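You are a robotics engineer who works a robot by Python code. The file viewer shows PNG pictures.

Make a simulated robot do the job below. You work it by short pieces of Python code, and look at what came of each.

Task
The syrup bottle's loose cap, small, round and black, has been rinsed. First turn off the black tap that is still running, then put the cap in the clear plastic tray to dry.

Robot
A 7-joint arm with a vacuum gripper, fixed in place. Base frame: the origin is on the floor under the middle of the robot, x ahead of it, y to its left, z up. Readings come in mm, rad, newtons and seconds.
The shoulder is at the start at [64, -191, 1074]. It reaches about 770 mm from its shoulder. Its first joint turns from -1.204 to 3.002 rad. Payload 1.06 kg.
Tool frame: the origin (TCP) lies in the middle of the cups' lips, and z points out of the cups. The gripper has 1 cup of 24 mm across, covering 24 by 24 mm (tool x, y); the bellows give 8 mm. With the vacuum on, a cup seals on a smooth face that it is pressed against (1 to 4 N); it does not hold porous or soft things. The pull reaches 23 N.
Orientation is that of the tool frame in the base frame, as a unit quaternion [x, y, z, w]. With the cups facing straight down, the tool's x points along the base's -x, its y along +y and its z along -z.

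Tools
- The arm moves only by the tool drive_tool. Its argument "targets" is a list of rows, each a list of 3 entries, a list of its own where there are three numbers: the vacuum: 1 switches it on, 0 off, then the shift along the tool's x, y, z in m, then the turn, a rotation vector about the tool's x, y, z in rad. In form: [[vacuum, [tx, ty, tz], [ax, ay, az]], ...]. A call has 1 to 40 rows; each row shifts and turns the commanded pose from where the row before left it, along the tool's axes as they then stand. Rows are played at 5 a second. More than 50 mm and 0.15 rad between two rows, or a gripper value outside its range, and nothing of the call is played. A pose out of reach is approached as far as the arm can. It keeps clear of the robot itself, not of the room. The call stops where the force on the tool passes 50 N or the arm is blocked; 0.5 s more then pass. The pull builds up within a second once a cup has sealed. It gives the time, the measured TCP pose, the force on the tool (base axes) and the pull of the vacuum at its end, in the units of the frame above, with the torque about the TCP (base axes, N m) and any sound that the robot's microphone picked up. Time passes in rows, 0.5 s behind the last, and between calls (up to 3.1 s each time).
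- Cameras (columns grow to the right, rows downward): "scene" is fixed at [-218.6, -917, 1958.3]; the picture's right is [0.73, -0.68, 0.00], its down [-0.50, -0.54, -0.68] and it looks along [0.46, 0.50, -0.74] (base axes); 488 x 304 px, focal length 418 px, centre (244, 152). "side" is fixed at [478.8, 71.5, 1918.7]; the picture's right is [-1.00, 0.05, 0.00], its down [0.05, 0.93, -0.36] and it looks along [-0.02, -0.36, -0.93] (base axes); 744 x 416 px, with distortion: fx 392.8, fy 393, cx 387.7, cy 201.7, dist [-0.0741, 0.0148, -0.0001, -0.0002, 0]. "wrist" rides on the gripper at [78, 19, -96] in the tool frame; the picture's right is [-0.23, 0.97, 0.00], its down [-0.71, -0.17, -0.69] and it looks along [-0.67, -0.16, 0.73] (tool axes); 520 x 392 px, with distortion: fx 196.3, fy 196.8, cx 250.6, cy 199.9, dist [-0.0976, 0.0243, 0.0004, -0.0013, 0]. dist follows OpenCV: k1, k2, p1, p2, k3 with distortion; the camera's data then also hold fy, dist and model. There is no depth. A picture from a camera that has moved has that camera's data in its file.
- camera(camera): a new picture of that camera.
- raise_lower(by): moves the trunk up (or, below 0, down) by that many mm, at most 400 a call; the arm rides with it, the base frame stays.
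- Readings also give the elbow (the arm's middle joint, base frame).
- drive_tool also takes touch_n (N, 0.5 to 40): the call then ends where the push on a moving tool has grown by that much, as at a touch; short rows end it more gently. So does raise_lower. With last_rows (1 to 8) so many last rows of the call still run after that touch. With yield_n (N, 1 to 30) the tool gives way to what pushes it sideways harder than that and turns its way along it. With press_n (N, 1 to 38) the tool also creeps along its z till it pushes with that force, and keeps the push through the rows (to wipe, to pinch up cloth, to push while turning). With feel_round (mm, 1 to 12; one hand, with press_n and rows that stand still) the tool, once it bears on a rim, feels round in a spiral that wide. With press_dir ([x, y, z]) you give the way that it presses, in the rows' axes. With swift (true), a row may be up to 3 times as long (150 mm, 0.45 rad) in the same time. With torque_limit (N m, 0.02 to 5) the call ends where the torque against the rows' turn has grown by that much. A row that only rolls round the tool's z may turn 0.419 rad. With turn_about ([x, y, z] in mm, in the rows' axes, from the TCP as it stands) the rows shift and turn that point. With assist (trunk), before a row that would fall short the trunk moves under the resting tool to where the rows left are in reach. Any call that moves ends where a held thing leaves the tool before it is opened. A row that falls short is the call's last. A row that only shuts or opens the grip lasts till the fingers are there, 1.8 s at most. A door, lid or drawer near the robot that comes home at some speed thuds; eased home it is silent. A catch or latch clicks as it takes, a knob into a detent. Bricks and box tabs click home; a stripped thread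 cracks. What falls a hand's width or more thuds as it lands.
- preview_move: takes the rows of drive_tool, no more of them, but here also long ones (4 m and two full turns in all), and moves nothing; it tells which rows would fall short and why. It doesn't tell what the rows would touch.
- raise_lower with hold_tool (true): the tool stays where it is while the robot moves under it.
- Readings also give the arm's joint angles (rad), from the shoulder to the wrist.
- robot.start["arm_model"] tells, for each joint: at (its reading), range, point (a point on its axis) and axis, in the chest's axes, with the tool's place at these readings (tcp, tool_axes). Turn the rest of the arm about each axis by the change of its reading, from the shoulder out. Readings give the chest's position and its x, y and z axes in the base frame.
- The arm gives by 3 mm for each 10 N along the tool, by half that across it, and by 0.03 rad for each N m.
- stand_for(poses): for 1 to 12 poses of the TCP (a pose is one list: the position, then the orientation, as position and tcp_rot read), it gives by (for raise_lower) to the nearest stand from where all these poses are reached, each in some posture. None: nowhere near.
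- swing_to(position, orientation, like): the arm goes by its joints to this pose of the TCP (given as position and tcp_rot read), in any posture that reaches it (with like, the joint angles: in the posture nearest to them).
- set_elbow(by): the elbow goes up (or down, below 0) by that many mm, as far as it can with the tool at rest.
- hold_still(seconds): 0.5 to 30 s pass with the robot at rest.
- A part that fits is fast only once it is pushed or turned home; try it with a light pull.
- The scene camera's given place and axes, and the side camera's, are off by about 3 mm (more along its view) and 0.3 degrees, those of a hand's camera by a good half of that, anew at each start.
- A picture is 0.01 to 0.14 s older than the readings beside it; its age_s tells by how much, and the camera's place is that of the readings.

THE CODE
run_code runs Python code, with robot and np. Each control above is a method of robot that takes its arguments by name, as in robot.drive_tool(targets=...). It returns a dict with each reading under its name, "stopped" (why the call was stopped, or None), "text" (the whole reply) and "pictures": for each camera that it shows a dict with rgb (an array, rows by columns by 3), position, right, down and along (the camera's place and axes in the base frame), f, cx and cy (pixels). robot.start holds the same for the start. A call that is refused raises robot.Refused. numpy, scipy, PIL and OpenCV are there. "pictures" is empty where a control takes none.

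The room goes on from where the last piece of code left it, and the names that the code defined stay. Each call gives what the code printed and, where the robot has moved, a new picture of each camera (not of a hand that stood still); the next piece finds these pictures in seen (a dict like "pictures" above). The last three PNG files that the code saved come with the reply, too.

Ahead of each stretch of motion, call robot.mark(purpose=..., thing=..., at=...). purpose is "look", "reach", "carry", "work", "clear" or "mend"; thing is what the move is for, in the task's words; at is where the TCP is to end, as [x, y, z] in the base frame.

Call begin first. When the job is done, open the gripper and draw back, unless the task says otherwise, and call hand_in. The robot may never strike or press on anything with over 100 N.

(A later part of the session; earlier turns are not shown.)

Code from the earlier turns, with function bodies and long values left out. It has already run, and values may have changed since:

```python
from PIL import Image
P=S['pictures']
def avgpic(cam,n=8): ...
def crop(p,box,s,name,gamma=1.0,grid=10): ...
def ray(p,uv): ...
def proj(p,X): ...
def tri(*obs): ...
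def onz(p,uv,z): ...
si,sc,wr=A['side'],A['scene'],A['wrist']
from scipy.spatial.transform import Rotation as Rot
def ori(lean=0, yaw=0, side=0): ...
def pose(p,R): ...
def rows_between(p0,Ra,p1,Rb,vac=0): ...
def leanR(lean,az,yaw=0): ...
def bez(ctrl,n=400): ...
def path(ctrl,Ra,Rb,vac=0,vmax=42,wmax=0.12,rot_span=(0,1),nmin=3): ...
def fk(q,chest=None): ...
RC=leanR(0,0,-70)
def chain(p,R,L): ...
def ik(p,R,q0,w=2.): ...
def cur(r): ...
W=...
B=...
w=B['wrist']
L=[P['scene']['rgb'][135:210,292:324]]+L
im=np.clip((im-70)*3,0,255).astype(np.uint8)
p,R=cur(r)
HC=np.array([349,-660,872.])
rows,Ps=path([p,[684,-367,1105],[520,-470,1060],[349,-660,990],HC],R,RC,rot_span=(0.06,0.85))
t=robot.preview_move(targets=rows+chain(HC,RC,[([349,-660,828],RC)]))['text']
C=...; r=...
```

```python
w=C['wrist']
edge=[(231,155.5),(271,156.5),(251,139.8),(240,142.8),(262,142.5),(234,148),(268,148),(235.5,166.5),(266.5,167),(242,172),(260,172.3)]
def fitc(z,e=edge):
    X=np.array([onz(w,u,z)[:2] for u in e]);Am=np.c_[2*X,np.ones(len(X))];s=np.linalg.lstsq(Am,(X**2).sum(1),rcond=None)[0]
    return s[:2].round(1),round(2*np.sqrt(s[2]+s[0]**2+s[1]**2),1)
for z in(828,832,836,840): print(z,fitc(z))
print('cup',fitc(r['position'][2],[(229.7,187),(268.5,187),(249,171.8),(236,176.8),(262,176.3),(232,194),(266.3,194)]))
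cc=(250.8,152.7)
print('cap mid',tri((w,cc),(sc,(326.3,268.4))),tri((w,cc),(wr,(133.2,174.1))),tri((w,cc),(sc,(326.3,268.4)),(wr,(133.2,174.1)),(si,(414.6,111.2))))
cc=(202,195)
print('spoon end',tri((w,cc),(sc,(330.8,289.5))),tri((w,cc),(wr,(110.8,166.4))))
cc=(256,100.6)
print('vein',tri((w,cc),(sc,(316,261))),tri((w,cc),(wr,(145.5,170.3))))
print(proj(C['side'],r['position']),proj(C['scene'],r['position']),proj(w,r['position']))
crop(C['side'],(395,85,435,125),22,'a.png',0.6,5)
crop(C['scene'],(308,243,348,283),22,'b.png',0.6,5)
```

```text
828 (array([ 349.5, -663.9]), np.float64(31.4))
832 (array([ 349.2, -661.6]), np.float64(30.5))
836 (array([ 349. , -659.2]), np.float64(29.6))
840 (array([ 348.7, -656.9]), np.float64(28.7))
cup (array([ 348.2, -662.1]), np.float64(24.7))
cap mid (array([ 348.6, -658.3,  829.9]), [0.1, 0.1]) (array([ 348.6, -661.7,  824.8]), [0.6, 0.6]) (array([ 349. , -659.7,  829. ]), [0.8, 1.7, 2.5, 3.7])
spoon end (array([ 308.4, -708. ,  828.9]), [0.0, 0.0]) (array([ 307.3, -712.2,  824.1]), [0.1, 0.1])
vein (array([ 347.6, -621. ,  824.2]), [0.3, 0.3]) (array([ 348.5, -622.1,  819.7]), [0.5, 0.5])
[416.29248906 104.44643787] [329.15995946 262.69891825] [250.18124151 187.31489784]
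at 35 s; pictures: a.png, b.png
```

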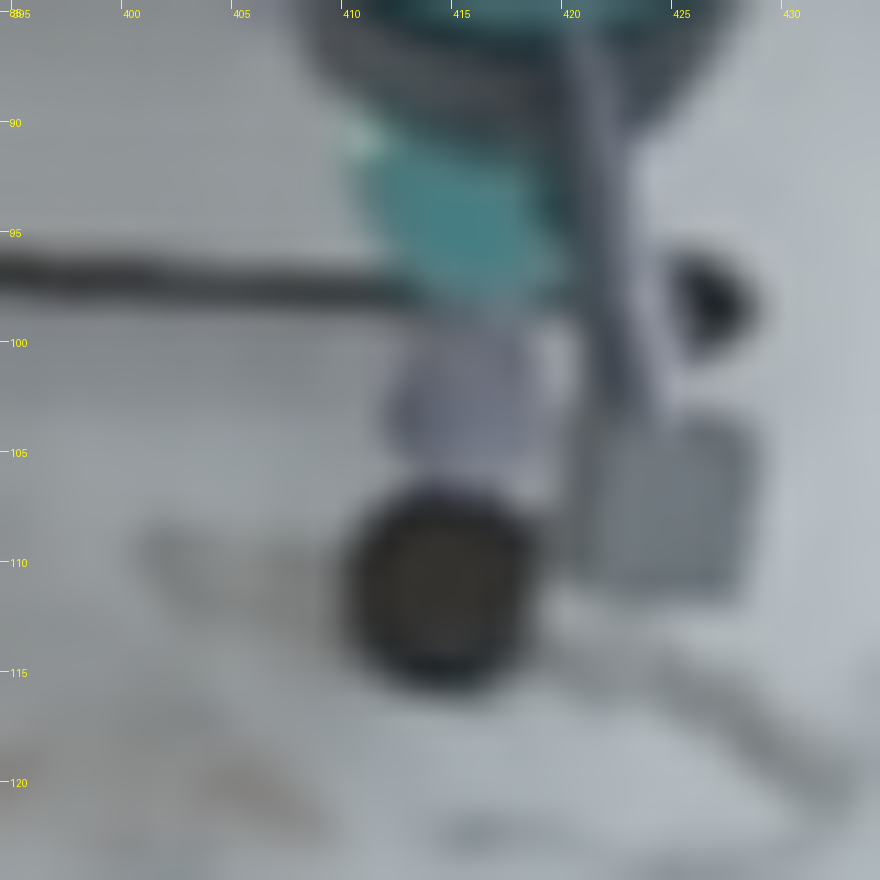

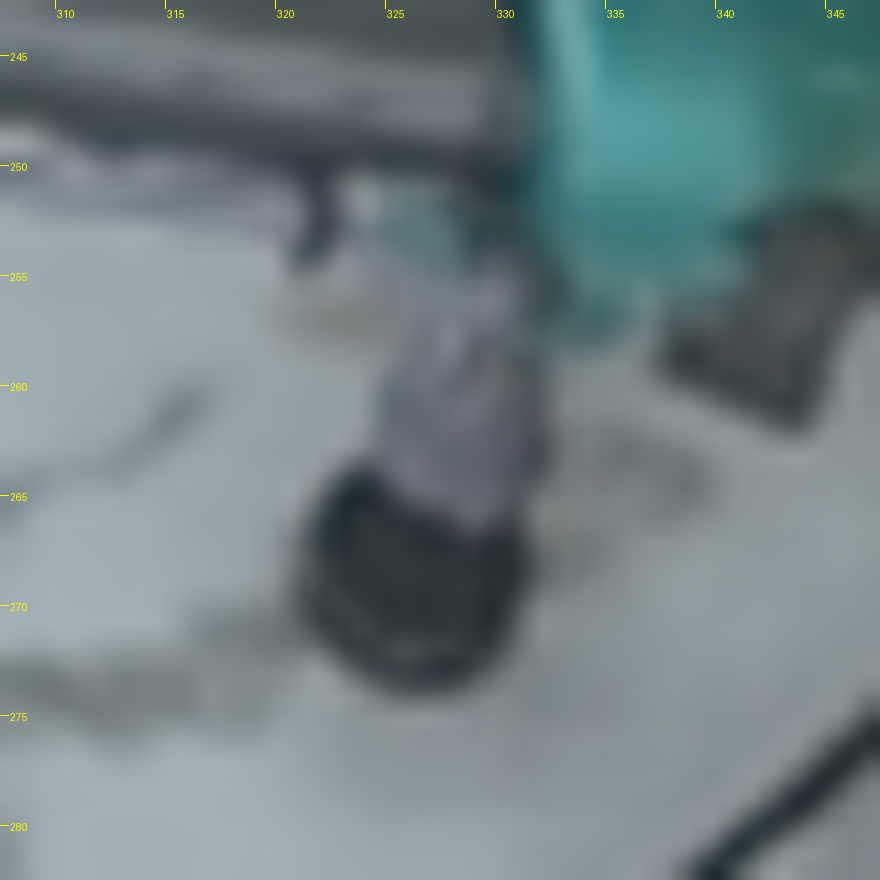

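```python
print(tri((si,(415.2,112.0)),(sc,(327.0,268.8))))
p,R=cur(r)
g=[349.4,-660.0]
rows=chain(p,R,[(g+[z],R) for z in(856,846,840,837,834.5,832.5,830.5,828.5,826.5)])
for x in rows[2:]: x[0]=1
robot.mark(purpose="reach",thing="syrup bottle's cap",at=g+[831])
r=robot.drive_tool(targets=rows,touch_n=3);print(r['text'])
w=robot.camera(camera='wrist');print(w['text'])
crop(w['pictures']['wrist'],(190,120,310,250),8,'c.png',0.5,grid=10)
```

```text
(array([ 349.7, -660.1,  828.4]), [0.0, 0.0])
clock: 38.0
position: [350.3, -660.0, 834.4]
tcp_rot: [0.572, 0.82, 0.002, -0.003]
force: [0.0, 0.1, 1.2]
moment: [-0.01, -0.13, -0.03]
pull: 23.5
joint angles: [-0.679, 1.763, 0.614, 0.663, -1.063, 1.302, -2.747]
elbow: [138.1, -483.7, 1077.5]
joints allow a turn about the tool's z of: [5.76, -0.175]
trunk travel left (down, up): [-367.0, 125.0]
chest position: [47.8, 0.0, 1080.8]
chest axes: [[0.8806, 0.0, -0.4738], [0.0, 1.0, -0.0001], [0.4738, 0.0001, 0.8806]]
stopped in row 8: the force on the tool changed by as much as was asked; the commanded pose now lies on the row's line, as far along as the tool got
taken
at 38 s; pictures: scene, wrist, side, c.png
```

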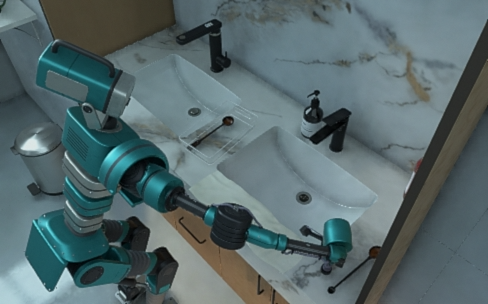

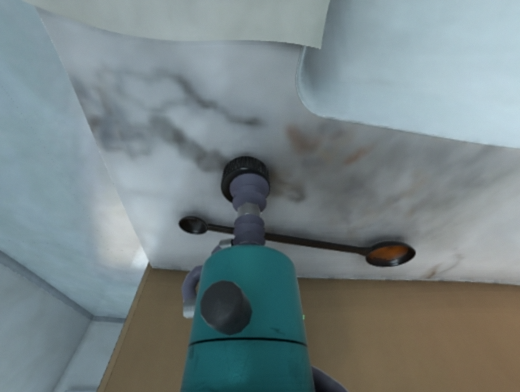

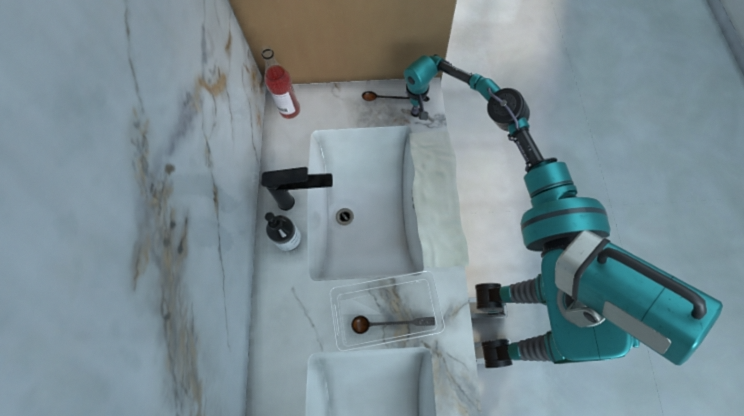

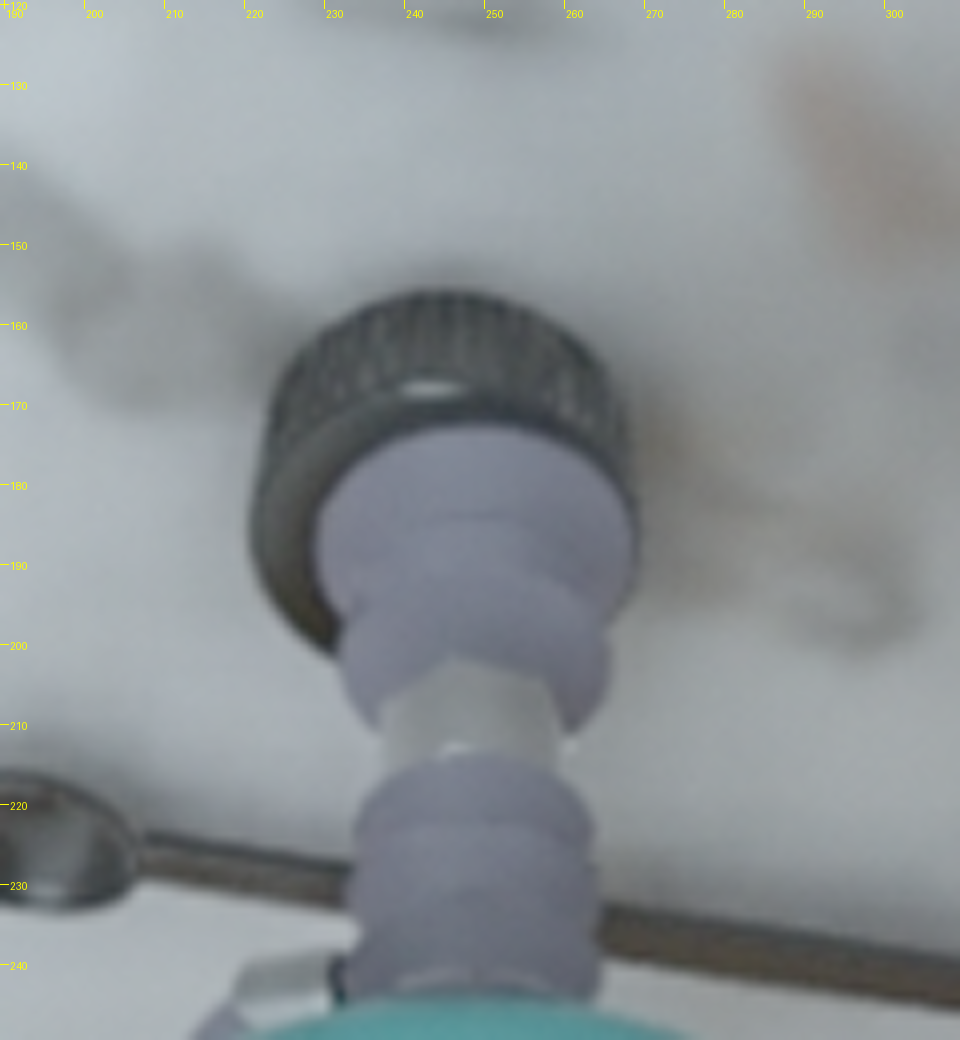

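```python
Rh=Rot.from_quat([0.366,0.884,0.036,0.29]);ph=np.array([687.2,-366.2,1063.6])
for a,b in(((285.5,148.5),(340.3,98.6)),((290.5,154.5),(340.3,98.6))):
    X,e=tri((si,a),(sc,b));print(Rh.inv().apply(X-ph).round(),e)
p,R=cur(r)
for T in([420,-66],[410,-66],[410,-62]):
  for yw in(-40,-60,-70):
    RT=leanR(0,0,yw)
    rows,Ps=path([p,[350,-660,935],[360,-560,960],[T[0]-5,T[1]-40,975],T+[965],T+[868]],R,RT,vac=1,rot_span=(0.15,0.85))
    print(T,yw,len(rows),robot.preview_move(targets=rows+chain(T+[868],RT,[(T+[830],RT)]))['text'])
print(Ps.round())
```

```text
[-37.   2. -34.] [4.2, 4.2]
[-27.   3. -31.] [4.5, 4.5]
[420, -66] -40 21 would fall short: row 21 (row 21: joint 1, 2 at its end (1 is at the shoulder); short by 6.0 mm and 0.0 rad; another posture of the arm reaches the last pose; with assist the robot looks for a place from which the rows are in reach)
[420, -66] -60 21 would fall short: row 21 (row 21: joint 1, 2 at its end (1 is at the shoulder); short by 6.0 mm and 0.0 rad; another posture of the arm reaches the last pose; with assist the robot looks for a place from which the rows are in reach)
[420, -66] -70 21 would fall short: row 21 (row 21: joint 1, 2 at its end (1 is at the shoulder); short by 6.0 mm and 0.0 rad; another posture of the arm reaches the last pose; with assist the robot looks for a place from which the rows are in reach)
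[410, -66] -40 21 every row is in reach
[410, -66] -60 21 every row is in reach
[410, -66] -70 21 every row is in reach
[410, -62] -40 21 would fall short: row 20 (row 20: joint 1, 2 at its end (1 is at the shoulder); short by 9.0 mm and 0.0 rad; another posture of the arm reaches the last pose; with assist the robot looks for a place from which the rows are in reach)
[410, -62] -60 21 would fall short: row 20 (row 20: joint 1, 2 at its end (1 is at the shoulder); short by 18.0 mm and 0.0 rad; another posture of the arm reaches the last pose; with assist the robot looks for a place from which the rows are in reach)
[410, -62] -70 21 would fall short: row 20 (row 20: joint 2 at its end (1 is at the shoulder); short by 18.0 mm and 0.0 rad; another posture of the arm reaches the last pose; with assist the robot looks for a place from which the rows are in reach)
[[ 350. -660.  834.]
 [ 350. -660.  840.]
 [ 351. -657.  858.]
 [ 352. -645.  882.]
 [ 354. -617.  904.]
 [ 358. -581.  920.]
 [ 362. -542.  931.]
 [ 366. -503.  938.]
 [ 370. -463.  944.]
 [ 374. -423.  949.]
 [ 378. -383.  952.]
 [ 382. -342.  955.]
 [ 386. -302.  956.]
 [ 390. -262.  956.]
 [ 394. -221.  955.]
 [ 398. -181.  953.]
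 [ 402. -141.  947.]
 [ 406. -103.  936.]
 [ 409.  -75.  917.]
 [ 410.  -64.  892.]
 [ 410.  -62.  874.]
 [ 410.  -62.  868.]]
at 38 s; pictures: scene, wrist, side
```

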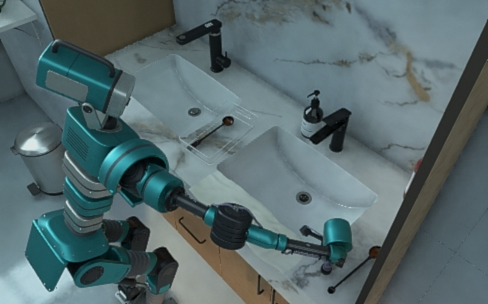

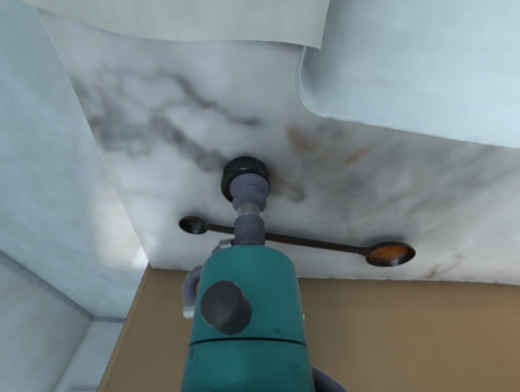

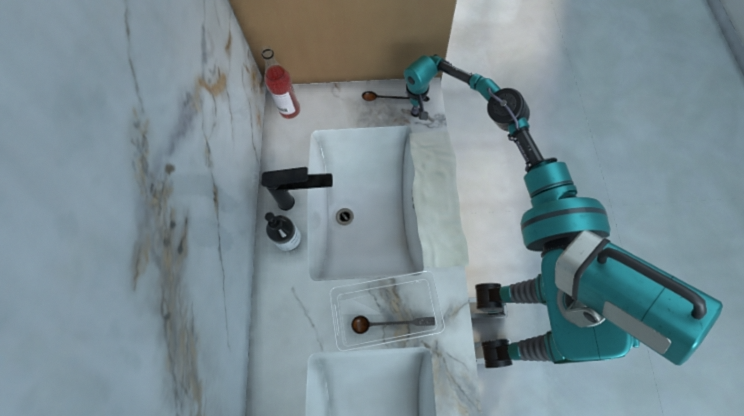

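```python
T=[404,-70];RT=leanR(0,0,-12)
rows,Ps=path([p,[350,-660,935],[360,-560,960],[T[0]-5,T[1]-40,970],T+[965],T+[874]],R,RT,vac=1,rot_span=(0.15,0.85))
t=robot.preview_move(targets=rows+chain(T+[874],RT,[(T+[828],RT)]))['text'];print(t)
if t.startswith('every'):
    robot.mark(purpose="carry",thing="syrup bottle's cap to the clear plastic tray",at=T+[837])
    r=robot.drive_tool(targets=rows);print(r['text'])
    D={c:avgpic(c,4) for c in('side','scene','wrist')}
    crop(D['side'],(320,215,500,365),6,'a.png',0.8)
    crop(D['scene'],(160,70,280,190),8,'b.png',0.7)
    crop(D['wrist'],(130,50,410,300),4,'c.png',0.9,grid=20)
```

```text
every row is in reach
clock: 42.5
position: [405.8, -68.5, 871.8]
tcp_rot: [0.105, 0.995, -0.002, 0.001]
force: [0.0, 0.2, 0.2]
moment: [0.06, -0.07, 0.0]
pull: 23.5
joint angles: [-0.923, 2.56, 1.323, 1.785, -1.482, 1.384, -1.752]
elbow: [328.8, -332.7, 1103.6]
joints allow a turn about the tool's z of: [4.712, -1.222]
trunk travel left (down, up): [-367.0, 125.0]
chest position: [47.9, 0.5, 1080.3]
chest axes: [[0.8796, -0.0001, -0.4757], [0.0, 1.0, -0.0002], [0.4757, 0.0001, 0.8796]]
at 42 s; pictures: scene, wrist, side, a.png, b.png, c.png
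```

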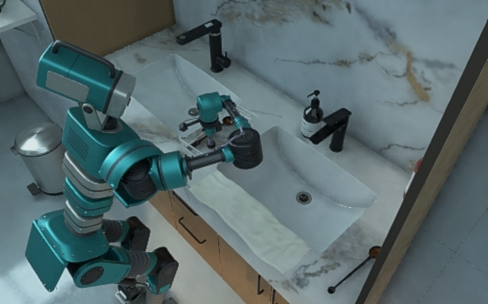

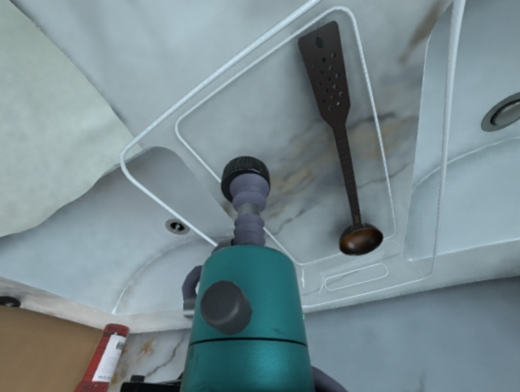

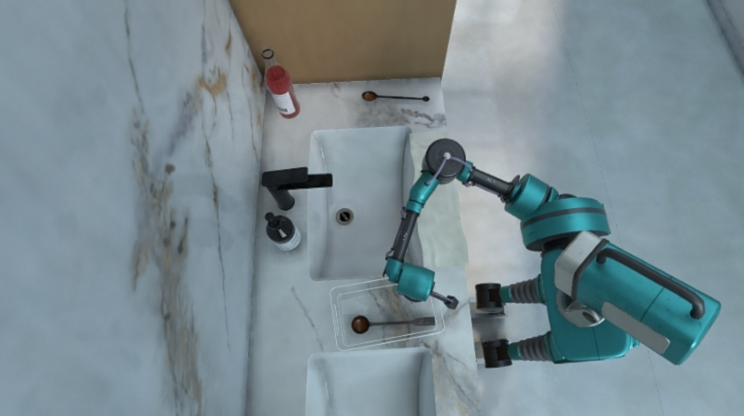

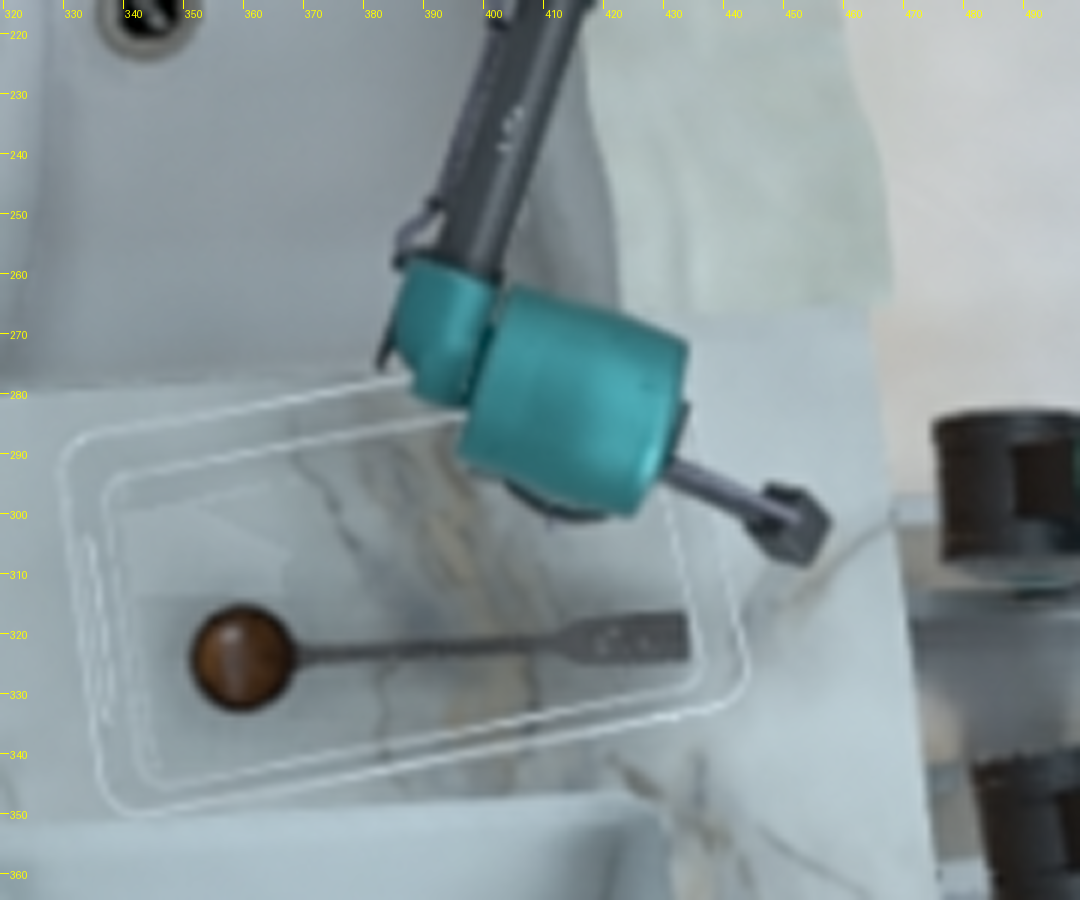

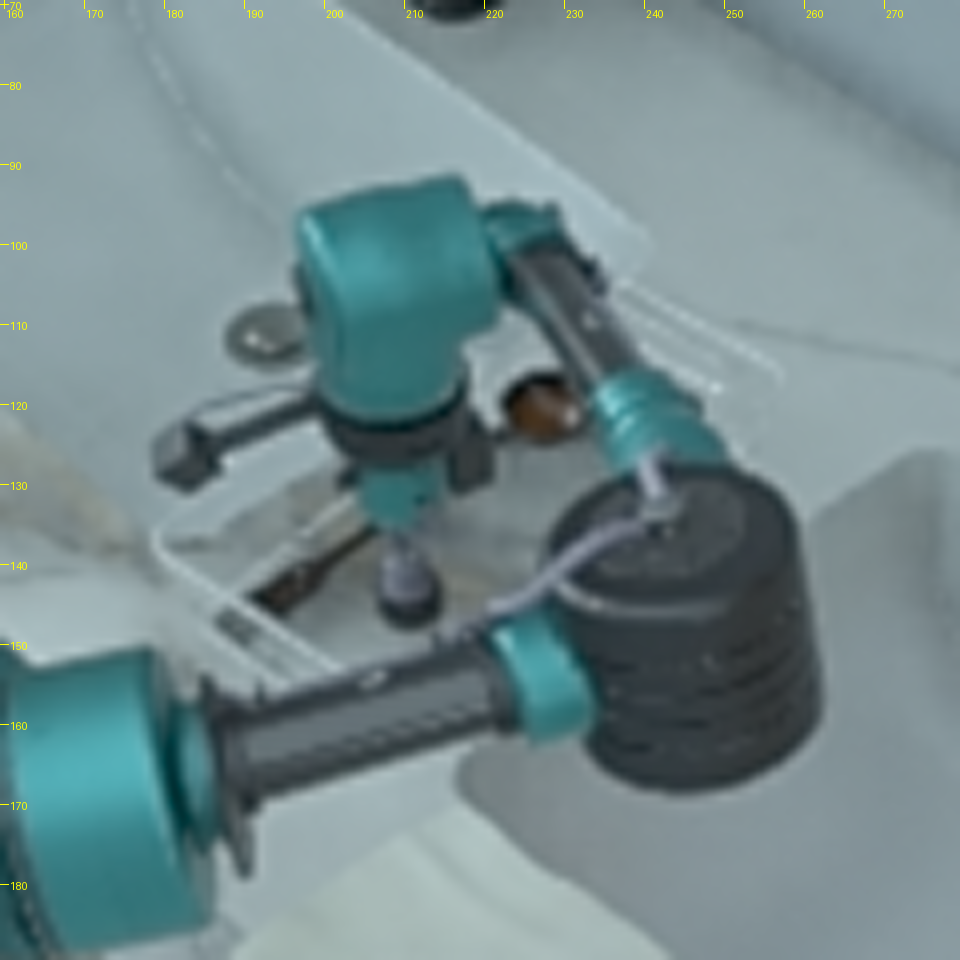

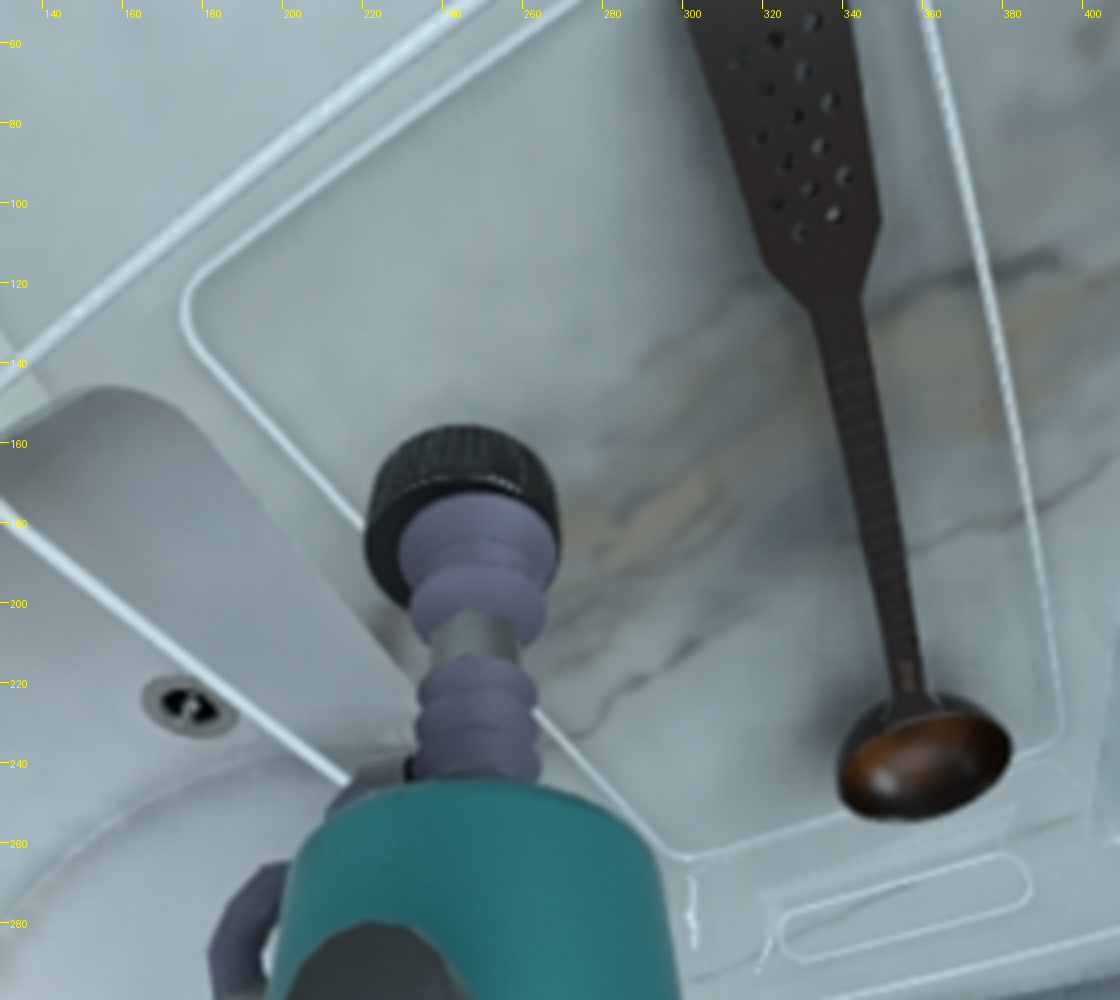

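```python
p,R=cur(r)
print(proj(D['wrist'],[405,-69,823]),onz(D['wrist'],(200,161),823),onz(D['wrist'],(180,217),877))
g=[405,-69]
rows=chain(p,R,[(g+[z],R) for z in(860,850,843,840,838,836,834,832,830)])
for x in rows: x[0]=1
t=robot.preview_move(targets=rows)['text'];print(t)
if t.startswith('every'):
    robot.mark(purpose="carry",thing="syrup bottle's cap to the clear plastic tray",at=g+[837])
    r=robot.drive_tool(targets=rows,touch_n=2.5);print(r['text'])
```

```text
[251.49231578 150.34632747] [ 394.9 -113.4  823. ] [ 402.8 -123.8  877. ]
every row is in reach
clock: 45.0
position: [403.9, -71.1, 839.0]
tcp_rot: [0.105, 0.995, -0.002, 0.0]
force: [0.5, -1.4, 0.6]
moment: [0.05, -0.05, -0.01]
pull: 23.1
joint angles: [-1.018, 2.56, 1.33, 1.777, -1.566, 1.358, -1.744]
elbow: [330.4, -333.3, 1080.3]
joints allow a turn about the tool's z of: [4.712, -1.222]
trunk travel left (down, up): [-366.0, 126.0]
chest position: [47.9, 0.3, 1080.8]
chest axes: [[0.8799, 0.0, -0.4751], [0.0, 1.0, 0.0], [0.4751, 0.0, 0.8799]]
stopped in row 8: the force on the tool changed by as much as was asked; the commanded pose now lies on the row's line, as far along as the tool got
at 45 s; pictures: scene, wrist, side
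```

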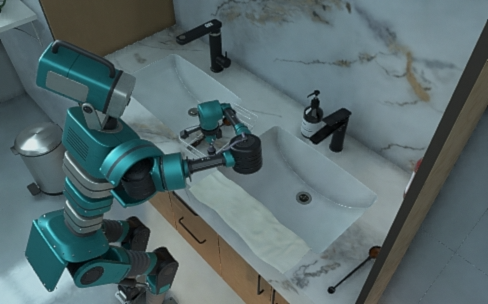

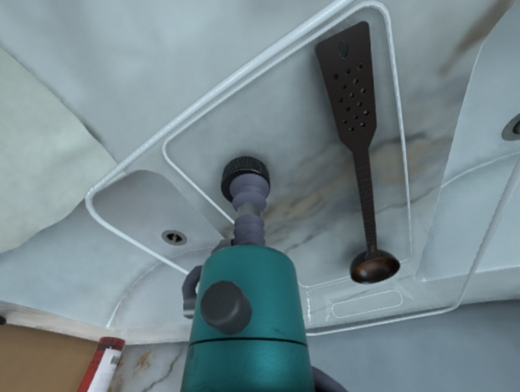

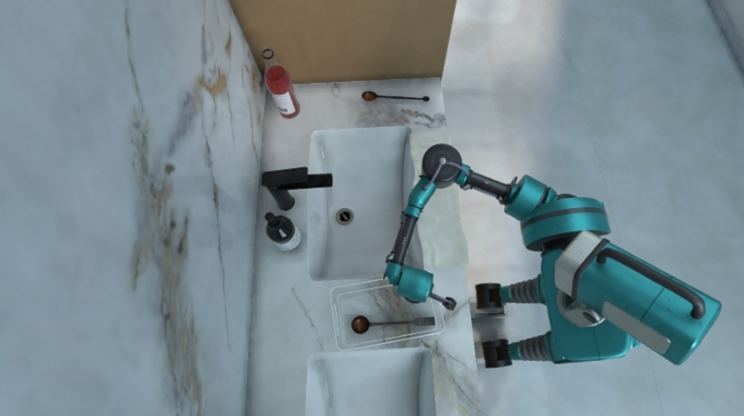

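```python
p,R=cur(r)
U=np.array([385,-110,975.])
rows=[[0,[0,0,0],[0,0,0]]]*3+path([p,p+[0,0,70],p+[0,0,110],U],R,R,vac=0,vmax=30)[0]
t=robot.preview_move(targets=rows)['text'];print(t)
if t.startswith('every'):
    robot.mark(purpose="clear",thing="syrup bottle's cap in the clear plastic tray",at=U.tolist())
    r=robot.drive_tool(targets=rows);print(r['text'])
    F={c:avgpic(c,6) for c in('side','scene','wrist')}
    crop(F['side'],(240,40,500,365),4,'a.png',0.8,20)
    crop(F['scene'],(160,70,380,230),6,'b.png',0.7,20)
    crop(F['wrist'],(170,30,410,230),4,'c.png',0.9,grid=20)
```

```text
every row is in reach
clock: 47.9
position: [384.4, -108.4, 974.7]
tcp_rot: [0.105, 0.995, -0.001, 0.0]
force: [-0.4, 0.6, -0.4]
moment: [-0.03, -0.01, 0.0]
pull: 0.0
joint angles: [-0.738, 2.403, 1.422, 1.881, -1.309, 1.574, -1.808]
elbow: [295.1, -371.7, 1149.8]
joints allow a turn about the tool's z of: [4.887, -1.222]
trunk travel left (down, up): [-366.0, 126.0]
chest position: [47.2, -0.2, 1082.1]
chest axes: [[0.8808, 0.0, -0.4735], [0.0, 1.0, 0.0], [0.4735, 0.0, 0.8808]]
at 48 s; pictures: scene, wrist, side, a.png, b.png, c.png
```

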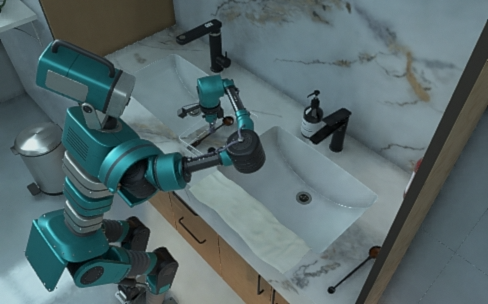

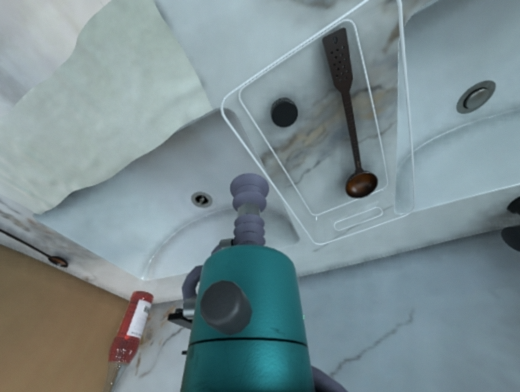

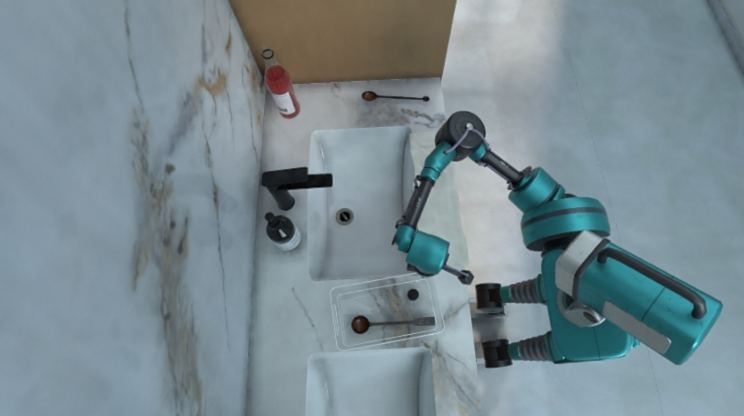

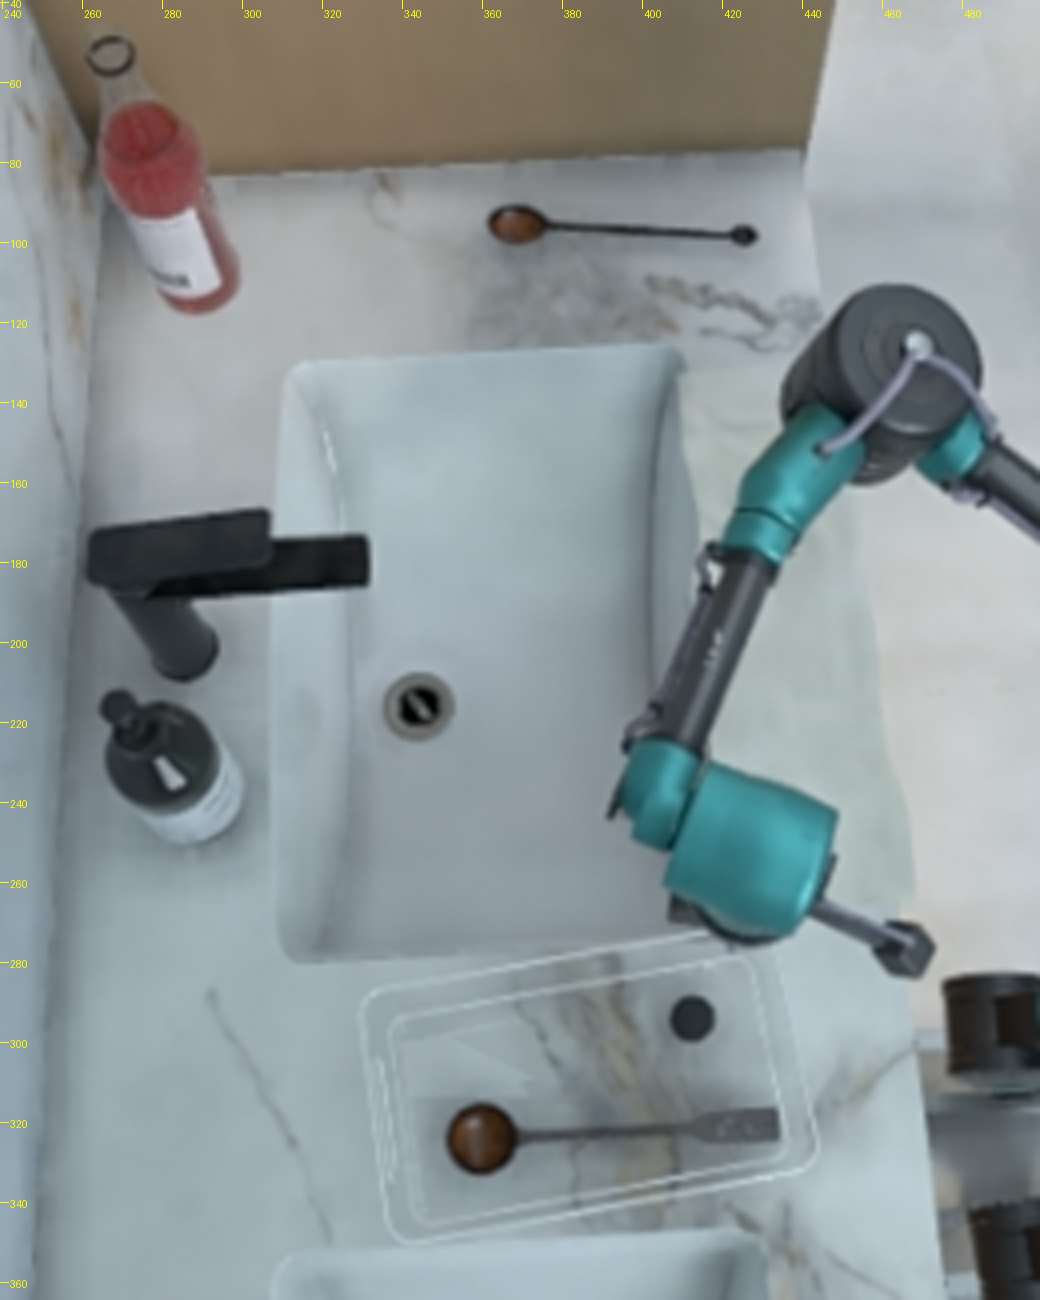

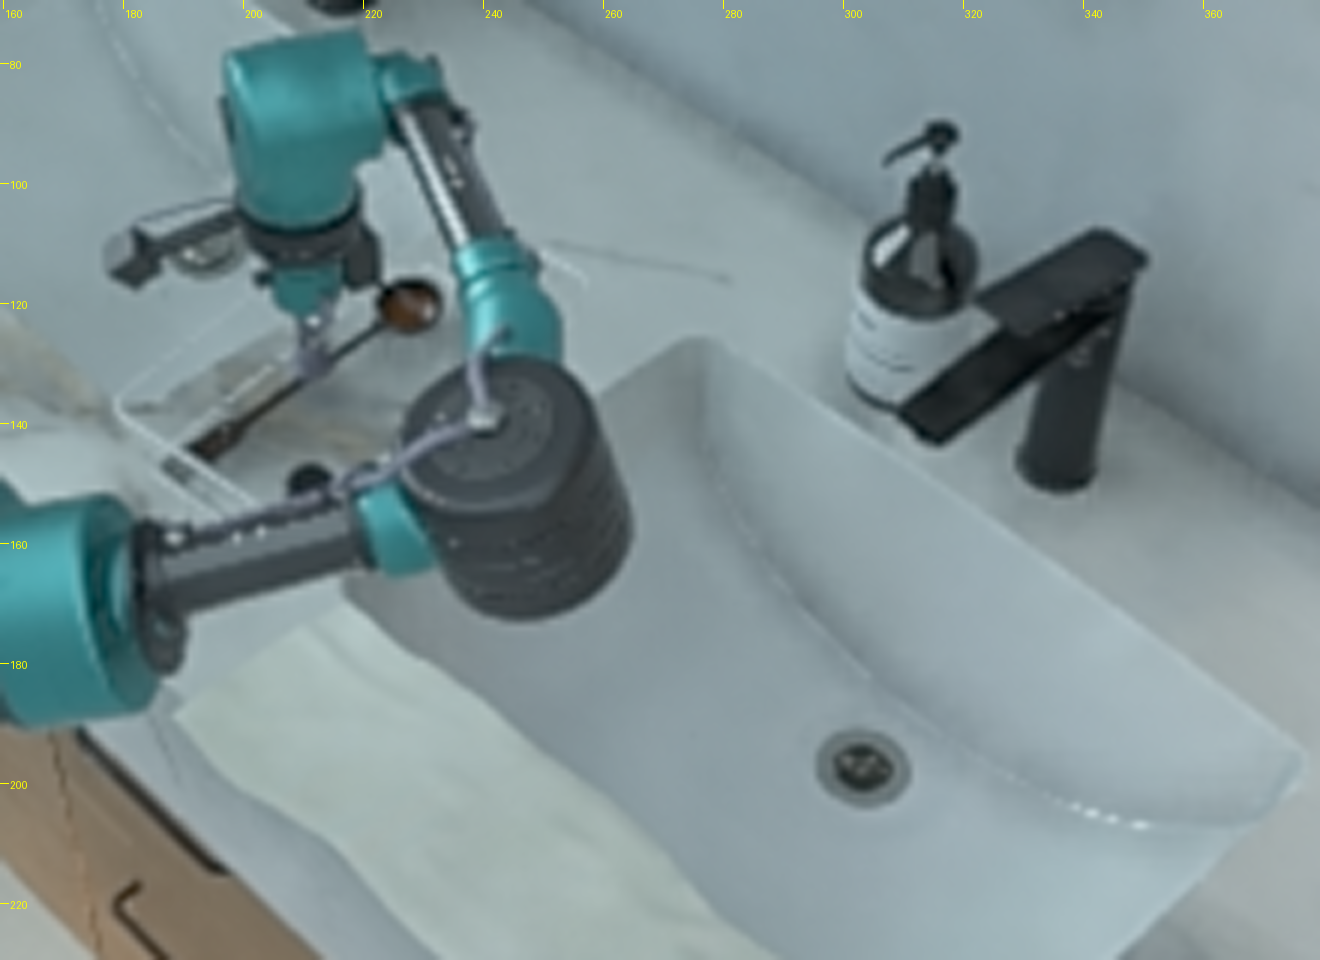

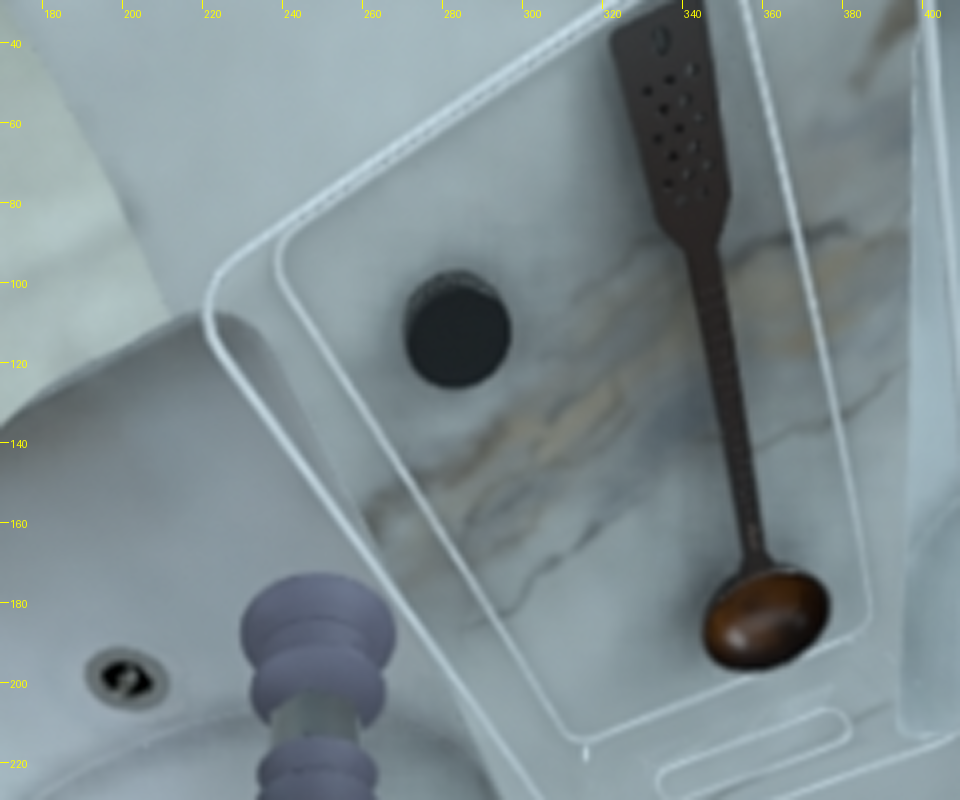

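Request:
hand_in()

```text
Handed in.
```

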